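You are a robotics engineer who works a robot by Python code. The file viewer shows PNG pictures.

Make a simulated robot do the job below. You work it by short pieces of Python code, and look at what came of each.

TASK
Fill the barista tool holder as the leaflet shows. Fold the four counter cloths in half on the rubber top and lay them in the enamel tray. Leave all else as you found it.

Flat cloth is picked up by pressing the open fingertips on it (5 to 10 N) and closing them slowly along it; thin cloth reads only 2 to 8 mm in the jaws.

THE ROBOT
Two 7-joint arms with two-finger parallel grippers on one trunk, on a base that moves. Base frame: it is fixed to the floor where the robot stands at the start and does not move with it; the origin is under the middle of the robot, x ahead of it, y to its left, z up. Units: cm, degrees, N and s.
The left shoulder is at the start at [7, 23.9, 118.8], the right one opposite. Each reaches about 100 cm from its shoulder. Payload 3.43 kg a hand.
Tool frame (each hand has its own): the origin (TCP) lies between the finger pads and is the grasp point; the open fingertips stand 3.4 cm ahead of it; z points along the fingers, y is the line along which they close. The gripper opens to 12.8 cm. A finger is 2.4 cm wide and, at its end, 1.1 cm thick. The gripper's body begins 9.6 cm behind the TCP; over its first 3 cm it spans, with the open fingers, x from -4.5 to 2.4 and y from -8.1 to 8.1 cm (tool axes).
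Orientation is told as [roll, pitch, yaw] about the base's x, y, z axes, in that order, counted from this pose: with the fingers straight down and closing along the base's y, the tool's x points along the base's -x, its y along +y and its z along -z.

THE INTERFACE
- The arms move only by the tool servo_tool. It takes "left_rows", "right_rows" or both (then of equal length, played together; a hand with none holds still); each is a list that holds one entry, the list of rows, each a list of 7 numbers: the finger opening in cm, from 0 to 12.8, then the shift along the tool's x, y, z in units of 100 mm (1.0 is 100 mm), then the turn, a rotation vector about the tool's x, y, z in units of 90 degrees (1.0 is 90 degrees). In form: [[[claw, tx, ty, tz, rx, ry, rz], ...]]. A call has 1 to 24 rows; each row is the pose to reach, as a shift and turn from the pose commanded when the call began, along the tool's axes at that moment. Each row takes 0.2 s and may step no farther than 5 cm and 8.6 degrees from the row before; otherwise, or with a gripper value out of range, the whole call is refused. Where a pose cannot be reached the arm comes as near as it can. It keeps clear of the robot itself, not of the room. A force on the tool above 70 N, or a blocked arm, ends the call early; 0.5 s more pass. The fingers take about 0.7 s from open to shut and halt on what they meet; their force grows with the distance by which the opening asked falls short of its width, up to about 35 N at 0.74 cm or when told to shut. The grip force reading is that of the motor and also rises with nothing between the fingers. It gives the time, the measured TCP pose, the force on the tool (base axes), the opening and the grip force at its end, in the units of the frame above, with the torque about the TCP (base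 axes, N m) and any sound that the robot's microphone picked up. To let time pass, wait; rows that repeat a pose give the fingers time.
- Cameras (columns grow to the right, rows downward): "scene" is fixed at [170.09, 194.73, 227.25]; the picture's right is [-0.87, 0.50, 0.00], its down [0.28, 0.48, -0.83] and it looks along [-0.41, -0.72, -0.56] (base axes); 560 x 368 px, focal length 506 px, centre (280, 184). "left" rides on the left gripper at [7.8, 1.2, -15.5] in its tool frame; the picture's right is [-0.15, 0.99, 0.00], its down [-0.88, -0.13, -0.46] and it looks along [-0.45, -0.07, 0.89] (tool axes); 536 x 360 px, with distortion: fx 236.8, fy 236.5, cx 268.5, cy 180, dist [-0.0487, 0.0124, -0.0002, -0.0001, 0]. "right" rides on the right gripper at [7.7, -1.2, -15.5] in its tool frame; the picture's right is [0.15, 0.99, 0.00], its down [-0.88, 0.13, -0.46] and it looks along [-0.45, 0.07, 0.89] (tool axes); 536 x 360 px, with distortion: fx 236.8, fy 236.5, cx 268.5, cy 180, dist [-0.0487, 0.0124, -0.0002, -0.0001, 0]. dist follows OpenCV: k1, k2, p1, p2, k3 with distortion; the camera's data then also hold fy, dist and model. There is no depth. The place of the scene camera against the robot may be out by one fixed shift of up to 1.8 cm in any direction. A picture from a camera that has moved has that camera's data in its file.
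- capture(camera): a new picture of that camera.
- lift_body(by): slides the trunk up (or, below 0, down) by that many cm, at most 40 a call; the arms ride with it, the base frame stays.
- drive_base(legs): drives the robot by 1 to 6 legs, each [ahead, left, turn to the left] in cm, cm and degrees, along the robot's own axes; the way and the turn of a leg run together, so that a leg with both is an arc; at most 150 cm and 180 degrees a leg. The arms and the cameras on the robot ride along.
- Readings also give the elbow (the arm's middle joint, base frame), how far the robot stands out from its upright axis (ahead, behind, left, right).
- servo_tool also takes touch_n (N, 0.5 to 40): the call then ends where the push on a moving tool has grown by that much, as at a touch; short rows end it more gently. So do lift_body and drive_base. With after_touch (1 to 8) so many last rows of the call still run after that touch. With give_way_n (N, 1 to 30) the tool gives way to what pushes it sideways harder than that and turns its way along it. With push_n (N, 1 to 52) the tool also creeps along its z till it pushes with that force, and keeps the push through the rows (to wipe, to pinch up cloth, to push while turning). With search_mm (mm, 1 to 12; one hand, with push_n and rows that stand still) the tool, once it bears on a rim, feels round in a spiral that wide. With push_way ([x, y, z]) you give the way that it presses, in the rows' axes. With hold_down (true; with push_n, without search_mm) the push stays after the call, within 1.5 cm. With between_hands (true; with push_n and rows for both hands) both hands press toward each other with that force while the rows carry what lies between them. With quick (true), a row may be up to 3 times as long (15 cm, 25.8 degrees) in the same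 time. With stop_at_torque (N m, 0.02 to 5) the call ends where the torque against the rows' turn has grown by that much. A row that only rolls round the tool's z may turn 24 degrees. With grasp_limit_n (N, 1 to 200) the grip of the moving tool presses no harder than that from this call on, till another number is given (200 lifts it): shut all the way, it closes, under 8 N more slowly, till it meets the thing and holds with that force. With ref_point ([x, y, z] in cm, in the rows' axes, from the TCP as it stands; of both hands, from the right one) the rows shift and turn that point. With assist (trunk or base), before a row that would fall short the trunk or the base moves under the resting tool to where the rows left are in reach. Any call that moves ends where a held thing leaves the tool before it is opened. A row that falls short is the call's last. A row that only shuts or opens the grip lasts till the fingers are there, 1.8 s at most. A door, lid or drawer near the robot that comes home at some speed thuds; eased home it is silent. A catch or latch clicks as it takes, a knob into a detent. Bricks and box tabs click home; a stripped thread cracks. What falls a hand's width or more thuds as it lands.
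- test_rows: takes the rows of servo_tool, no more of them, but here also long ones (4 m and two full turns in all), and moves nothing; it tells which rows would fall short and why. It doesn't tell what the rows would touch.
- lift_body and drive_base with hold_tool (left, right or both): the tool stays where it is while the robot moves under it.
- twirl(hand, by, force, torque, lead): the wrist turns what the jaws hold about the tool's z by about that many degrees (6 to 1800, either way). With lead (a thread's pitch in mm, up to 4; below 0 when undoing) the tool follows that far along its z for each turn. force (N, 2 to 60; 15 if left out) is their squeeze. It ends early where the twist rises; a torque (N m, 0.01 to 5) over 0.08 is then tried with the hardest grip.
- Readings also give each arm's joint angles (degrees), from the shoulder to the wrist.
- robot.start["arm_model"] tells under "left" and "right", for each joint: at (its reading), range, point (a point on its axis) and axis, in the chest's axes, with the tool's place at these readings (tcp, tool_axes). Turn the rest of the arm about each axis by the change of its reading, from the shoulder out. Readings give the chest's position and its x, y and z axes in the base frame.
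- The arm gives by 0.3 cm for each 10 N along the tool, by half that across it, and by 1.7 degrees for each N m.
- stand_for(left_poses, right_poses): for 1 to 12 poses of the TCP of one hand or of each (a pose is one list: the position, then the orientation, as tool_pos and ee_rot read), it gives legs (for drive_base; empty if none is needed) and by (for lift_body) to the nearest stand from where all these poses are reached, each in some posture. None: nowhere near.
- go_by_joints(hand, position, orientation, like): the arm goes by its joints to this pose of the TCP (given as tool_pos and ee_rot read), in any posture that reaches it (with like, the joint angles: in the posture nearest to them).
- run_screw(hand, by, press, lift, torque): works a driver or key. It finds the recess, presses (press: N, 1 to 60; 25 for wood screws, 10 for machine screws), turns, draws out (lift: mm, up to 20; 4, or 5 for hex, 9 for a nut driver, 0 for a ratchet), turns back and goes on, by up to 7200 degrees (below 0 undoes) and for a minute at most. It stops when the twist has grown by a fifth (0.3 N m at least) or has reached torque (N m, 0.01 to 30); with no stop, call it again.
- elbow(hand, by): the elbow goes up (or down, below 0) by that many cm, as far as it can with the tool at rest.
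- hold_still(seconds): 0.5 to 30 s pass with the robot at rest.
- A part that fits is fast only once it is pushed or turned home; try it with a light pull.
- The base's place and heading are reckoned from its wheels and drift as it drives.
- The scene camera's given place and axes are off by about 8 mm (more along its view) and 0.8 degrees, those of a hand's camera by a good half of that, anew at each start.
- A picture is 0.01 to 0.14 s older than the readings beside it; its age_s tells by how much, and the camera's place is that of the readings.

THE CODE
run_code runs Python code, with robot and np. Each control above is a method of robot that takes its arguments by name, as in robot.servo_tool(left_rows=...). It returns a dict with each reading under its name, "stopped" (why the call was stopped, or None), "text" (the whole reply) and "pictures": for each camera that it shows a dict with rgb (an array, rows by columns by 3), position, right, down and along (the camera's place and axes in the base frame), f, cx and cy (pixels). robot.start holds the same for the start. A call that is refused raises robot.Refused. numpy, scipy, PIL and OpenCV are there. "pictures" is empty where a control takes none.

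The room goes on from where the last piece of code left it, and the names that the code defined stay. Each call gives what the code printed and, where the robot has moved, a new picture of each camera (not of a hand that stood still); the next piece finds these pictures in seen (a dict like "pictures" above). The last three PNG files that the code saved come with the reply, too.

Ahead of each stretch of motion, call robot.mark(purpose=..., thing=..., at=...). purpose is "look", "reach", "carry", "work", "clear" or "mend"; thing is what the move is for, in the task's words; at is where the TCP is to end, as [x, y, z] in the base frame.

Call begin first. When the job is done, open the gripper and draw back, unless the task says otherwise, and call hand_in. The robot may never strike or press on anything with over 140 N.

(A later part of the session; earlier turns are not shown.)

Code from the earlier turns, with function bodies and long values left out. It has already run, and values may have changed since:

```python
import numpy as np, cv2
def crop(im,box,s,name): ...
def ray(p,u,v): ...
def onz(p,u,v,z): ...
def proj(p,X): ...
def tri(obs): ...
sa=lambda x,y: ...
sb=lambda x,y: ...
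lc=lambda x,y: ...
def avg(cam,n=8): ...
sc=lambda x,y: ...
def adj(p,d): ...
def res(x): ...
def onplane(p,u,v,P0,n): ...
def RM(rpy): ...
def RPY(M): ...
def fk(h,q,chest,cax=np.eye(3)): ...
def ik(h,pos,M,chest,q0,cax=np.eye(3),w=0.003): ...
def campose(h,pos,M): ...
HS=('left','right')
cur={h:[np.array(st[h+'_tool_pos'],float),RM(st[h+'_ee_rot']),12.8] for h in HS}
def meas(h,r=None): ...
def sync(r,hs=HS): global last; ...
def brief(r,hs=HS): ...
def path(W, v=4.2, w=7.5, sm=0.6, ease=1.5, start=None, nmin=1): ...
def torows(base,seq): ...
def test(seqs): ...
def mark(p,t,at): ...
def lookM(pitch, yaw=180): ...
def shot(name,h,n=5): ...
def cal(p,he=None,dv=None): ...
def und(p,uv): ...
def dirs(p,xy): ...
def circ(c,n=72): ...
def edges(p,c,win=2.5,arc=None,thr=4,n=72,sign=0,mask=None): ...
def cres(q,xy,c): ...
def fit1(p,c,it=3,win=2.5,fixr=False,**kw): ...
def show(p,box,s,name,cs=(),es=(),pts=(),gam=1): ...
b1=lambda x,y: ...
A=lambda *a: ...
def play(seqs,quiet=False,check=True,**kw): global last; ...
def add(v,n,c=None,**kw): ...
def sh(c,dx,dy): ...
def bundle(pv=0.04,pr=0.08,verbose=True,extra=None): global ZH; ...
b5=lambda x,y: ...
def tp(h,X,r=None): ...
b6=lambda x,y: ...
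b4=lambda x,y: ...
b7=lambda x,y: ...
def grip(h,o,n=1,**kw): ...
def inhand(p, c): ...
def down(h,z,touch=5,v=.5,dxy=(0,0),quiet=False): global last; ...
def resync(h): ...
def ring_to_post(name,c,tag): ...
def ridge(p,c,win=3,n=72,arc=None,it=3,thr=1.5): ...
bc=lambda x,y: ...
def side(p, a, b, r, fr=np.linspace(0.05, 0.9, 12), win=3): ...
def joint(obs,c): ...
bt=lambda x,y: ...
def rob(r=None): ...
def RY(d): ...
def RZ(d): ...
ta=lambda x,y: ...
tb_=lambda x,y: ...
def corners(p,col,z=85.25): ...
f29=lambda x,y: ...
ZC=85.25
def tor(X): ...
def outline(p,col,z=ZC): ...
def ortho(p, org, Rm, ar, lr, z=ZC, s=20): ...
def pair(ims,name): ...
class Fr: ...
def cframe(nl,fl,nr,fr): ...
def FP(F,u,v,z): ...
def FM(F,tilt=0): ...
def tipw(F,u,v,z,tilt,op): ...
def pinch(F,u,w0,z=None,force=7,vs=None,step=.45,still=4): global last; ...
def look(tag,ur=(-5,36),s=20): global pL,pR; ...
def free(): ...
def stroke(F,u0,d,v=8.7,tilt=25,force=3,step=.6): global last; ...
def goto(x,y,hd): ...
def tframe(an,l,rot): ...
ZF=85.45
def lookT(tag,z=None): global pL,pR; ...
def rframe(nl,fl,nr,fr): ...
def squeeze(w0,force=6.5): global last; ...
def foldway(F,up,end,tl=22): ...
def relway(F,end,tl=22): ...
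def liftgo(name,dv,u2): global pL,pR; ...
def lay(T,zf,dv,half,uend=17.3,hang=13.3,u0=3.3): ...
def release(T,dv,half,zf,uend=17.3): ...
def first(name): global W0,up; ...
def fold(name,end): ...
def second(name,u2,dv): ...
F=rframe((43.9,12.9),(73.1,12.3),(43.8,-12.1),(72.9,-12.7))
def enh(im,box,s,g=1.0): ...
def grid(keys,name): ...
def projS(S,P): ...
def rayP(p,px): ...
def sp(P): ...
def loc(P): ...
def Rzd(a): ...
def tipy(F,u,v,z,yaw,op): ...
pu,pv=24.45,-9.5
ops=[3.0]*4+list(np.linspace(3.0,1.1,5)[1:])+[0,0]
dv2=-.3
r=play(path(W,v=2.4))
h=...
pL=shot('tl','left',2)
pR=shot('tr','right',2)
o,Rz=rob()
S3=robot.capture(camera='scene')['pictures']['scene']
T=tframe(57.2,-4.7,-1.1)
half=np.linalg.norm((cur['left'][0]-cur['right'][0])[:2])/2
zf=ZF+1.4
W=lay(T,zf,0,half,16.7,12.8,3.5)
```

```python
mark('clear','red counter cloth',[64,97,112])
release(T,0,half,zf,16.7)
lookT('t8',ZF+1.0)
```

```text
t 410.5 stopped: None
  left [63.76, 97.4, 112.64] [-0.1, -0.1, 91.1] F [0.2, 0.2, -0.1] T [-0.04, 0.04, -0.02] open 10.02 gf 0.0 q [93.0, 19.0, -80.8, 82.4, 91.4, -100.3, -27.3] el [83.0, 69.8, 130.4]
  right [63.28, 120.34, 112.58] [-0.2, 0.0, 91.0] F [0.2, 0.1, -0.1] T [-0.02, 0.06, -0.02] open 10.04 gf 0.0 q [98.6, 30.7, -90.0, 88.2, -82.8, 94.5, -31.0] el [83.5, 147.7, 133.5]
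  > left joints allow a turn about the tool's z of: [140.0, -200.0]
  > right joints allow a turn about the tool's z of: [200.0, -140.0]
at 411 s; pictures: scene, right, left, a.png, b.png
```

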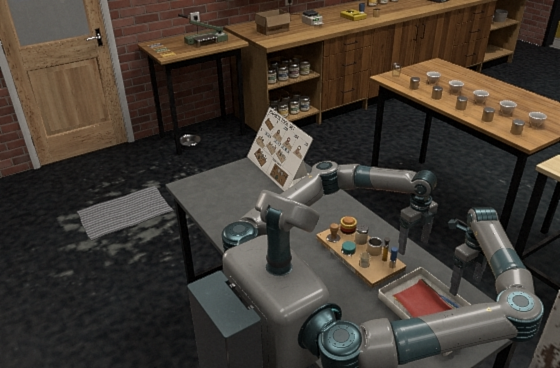

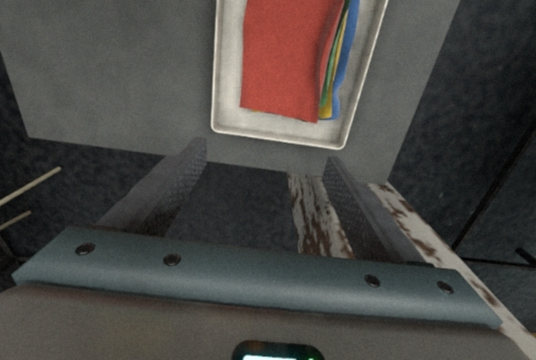

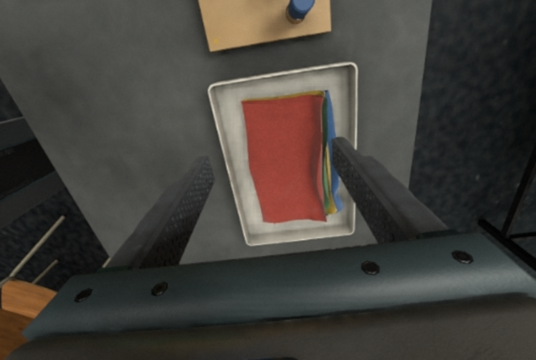

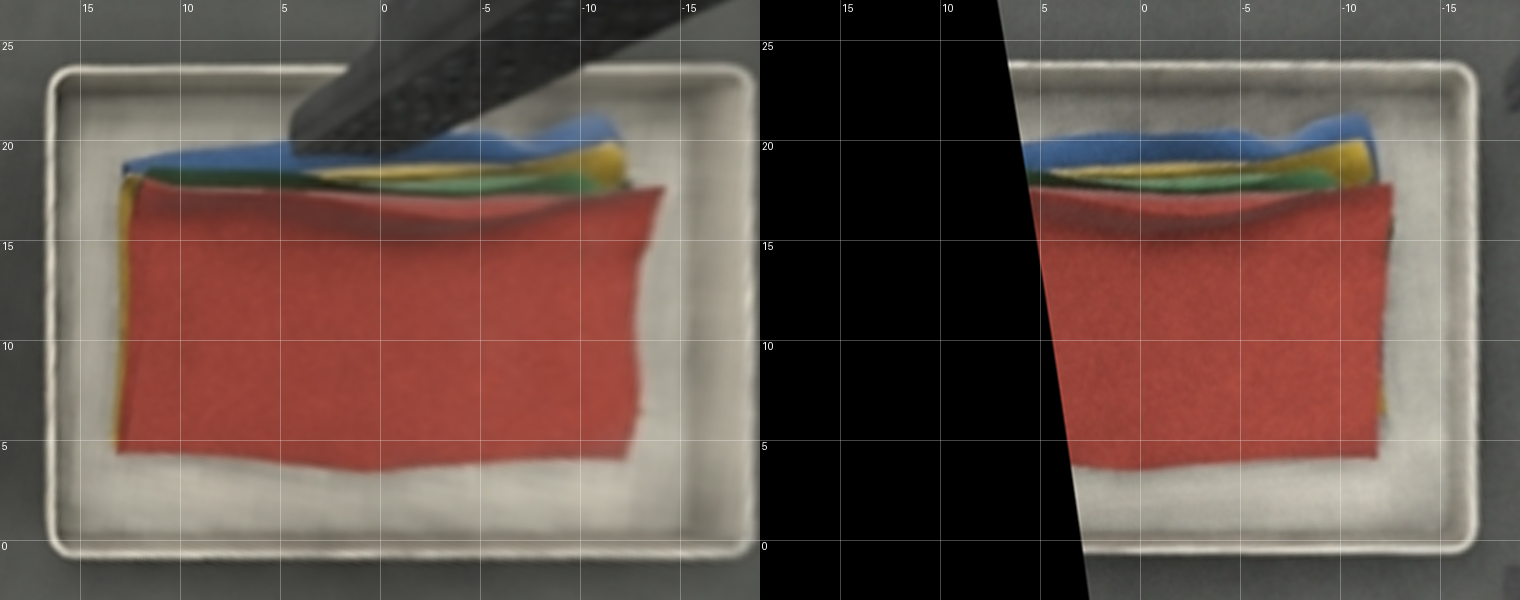

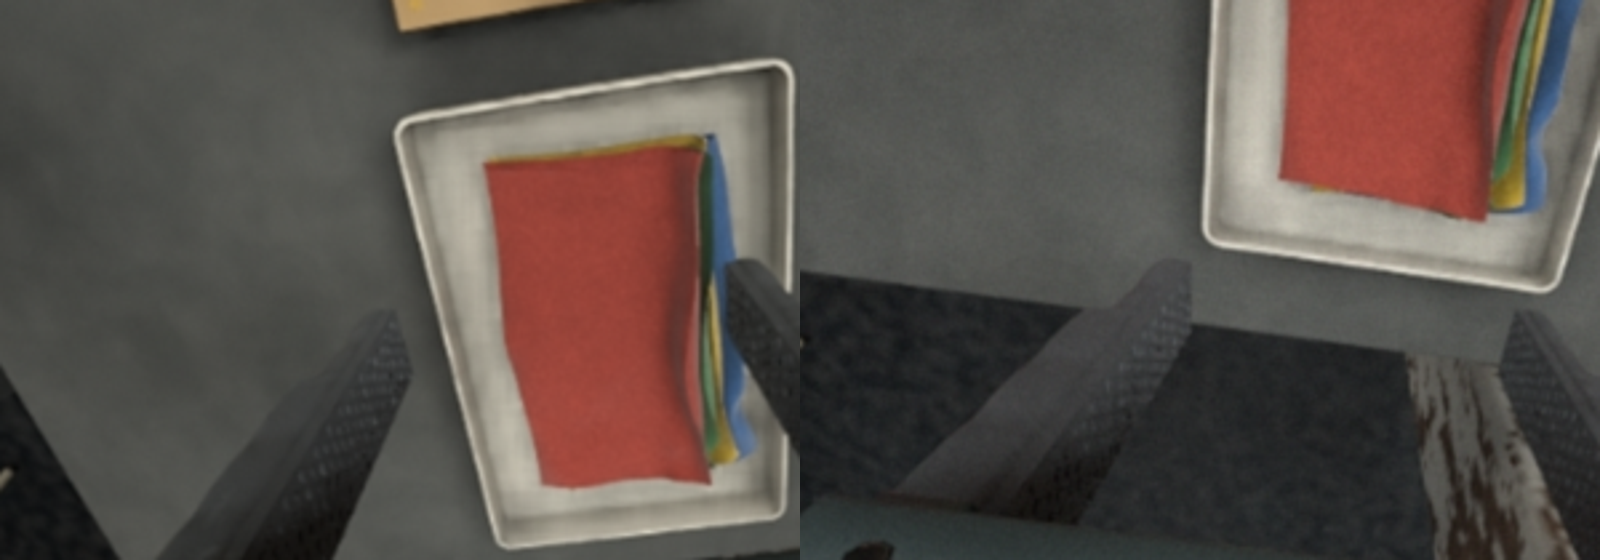

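```python
S3=avg('scene',12)
crop(S3['rgb'],(305,200,480,330),8,'c.png')
pL=shot('t9l','left',8);pR=shot('t9r','right',8)
pair([enh(pL['rgb'],(230,75,360,240),6),enh(pR['rgb'],(230,0,370,140),6)],'b.png')
pair([ortho(p,T.o,T.R,(12,25),(-16,8),z=88.0,s=30) for p in(pL,pR)],'a.png')
for p in (pL,pR): print(np.round(T.R.T@(np.array(p['position'])-T.o),1))
```

```text
[ 10.2  19.1 128.2]
[  8.   -3.8 128.1]
at 411 s; pictures: c.png, b.png, a.png
```

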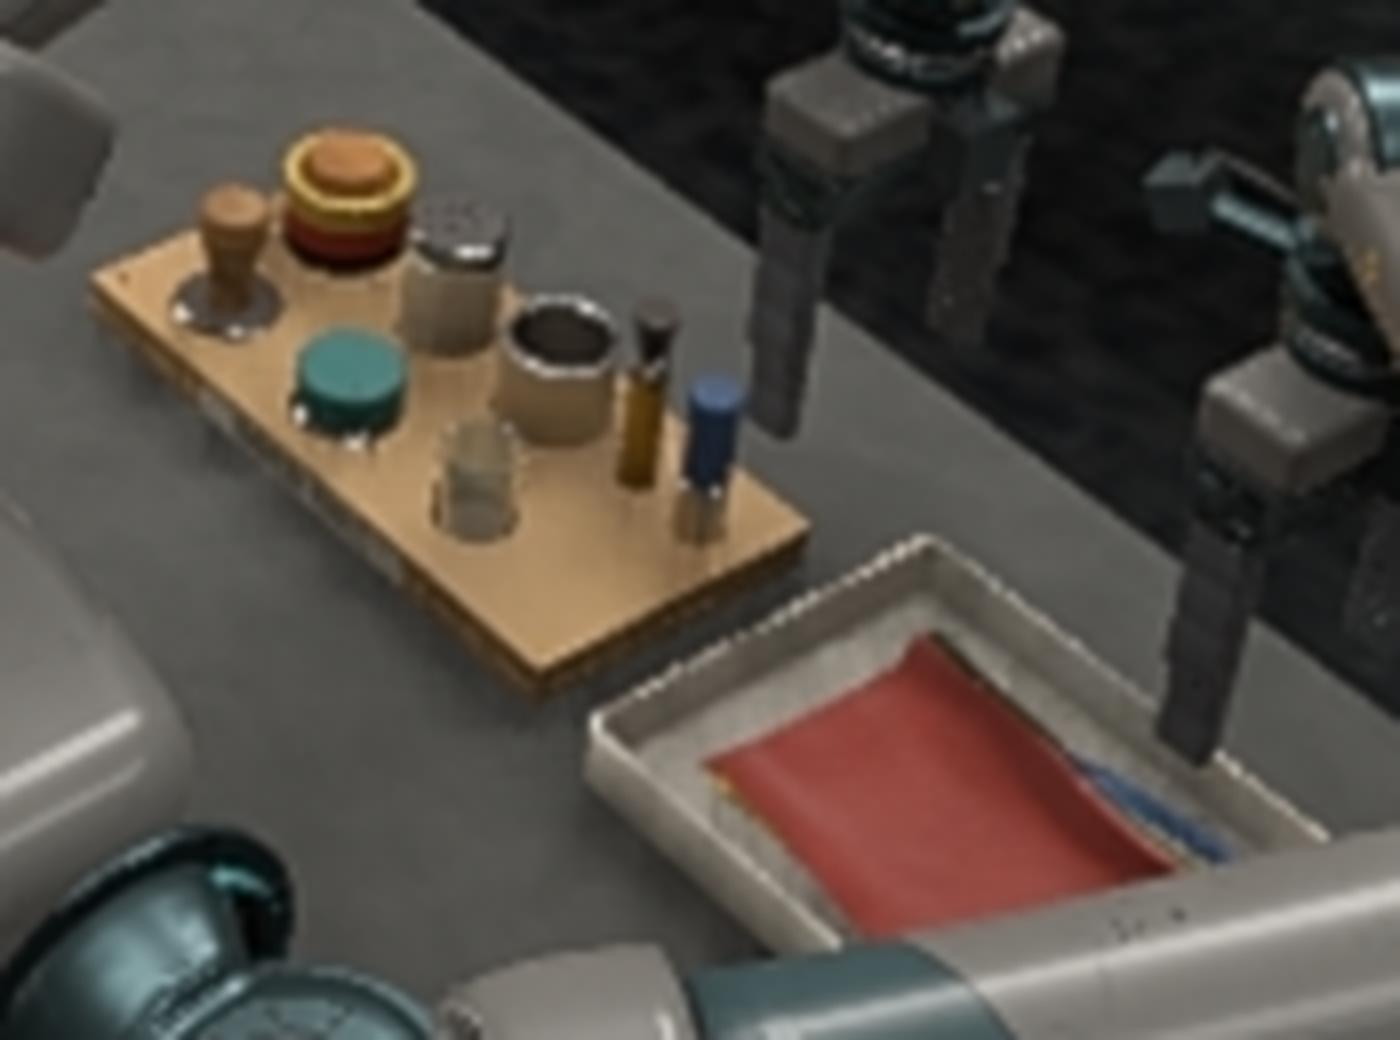

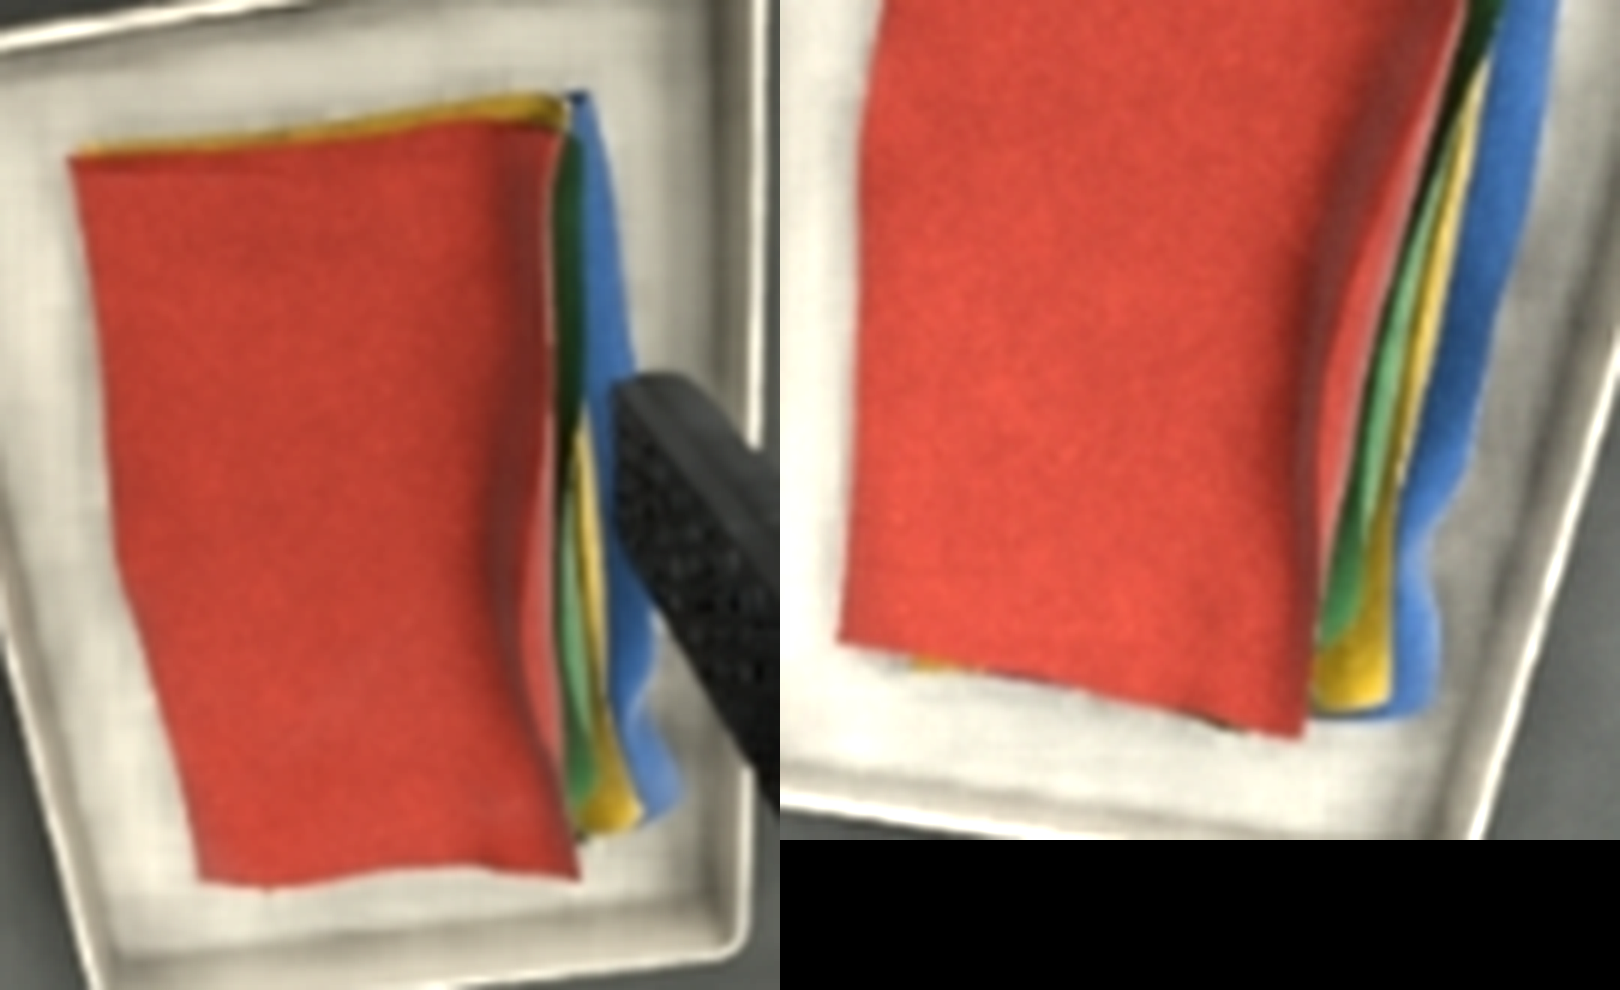

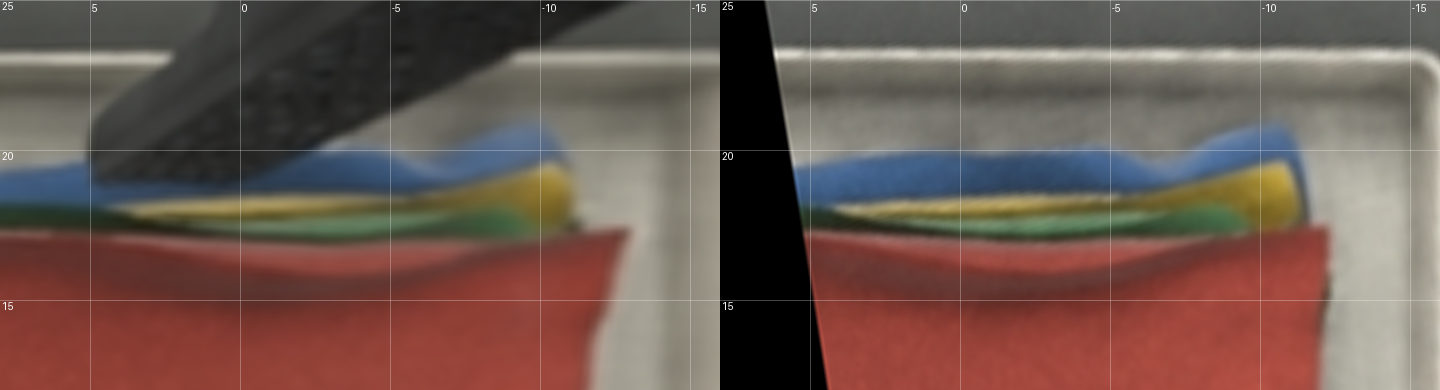

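Request:
hand_in()

```text
Handed in.
```

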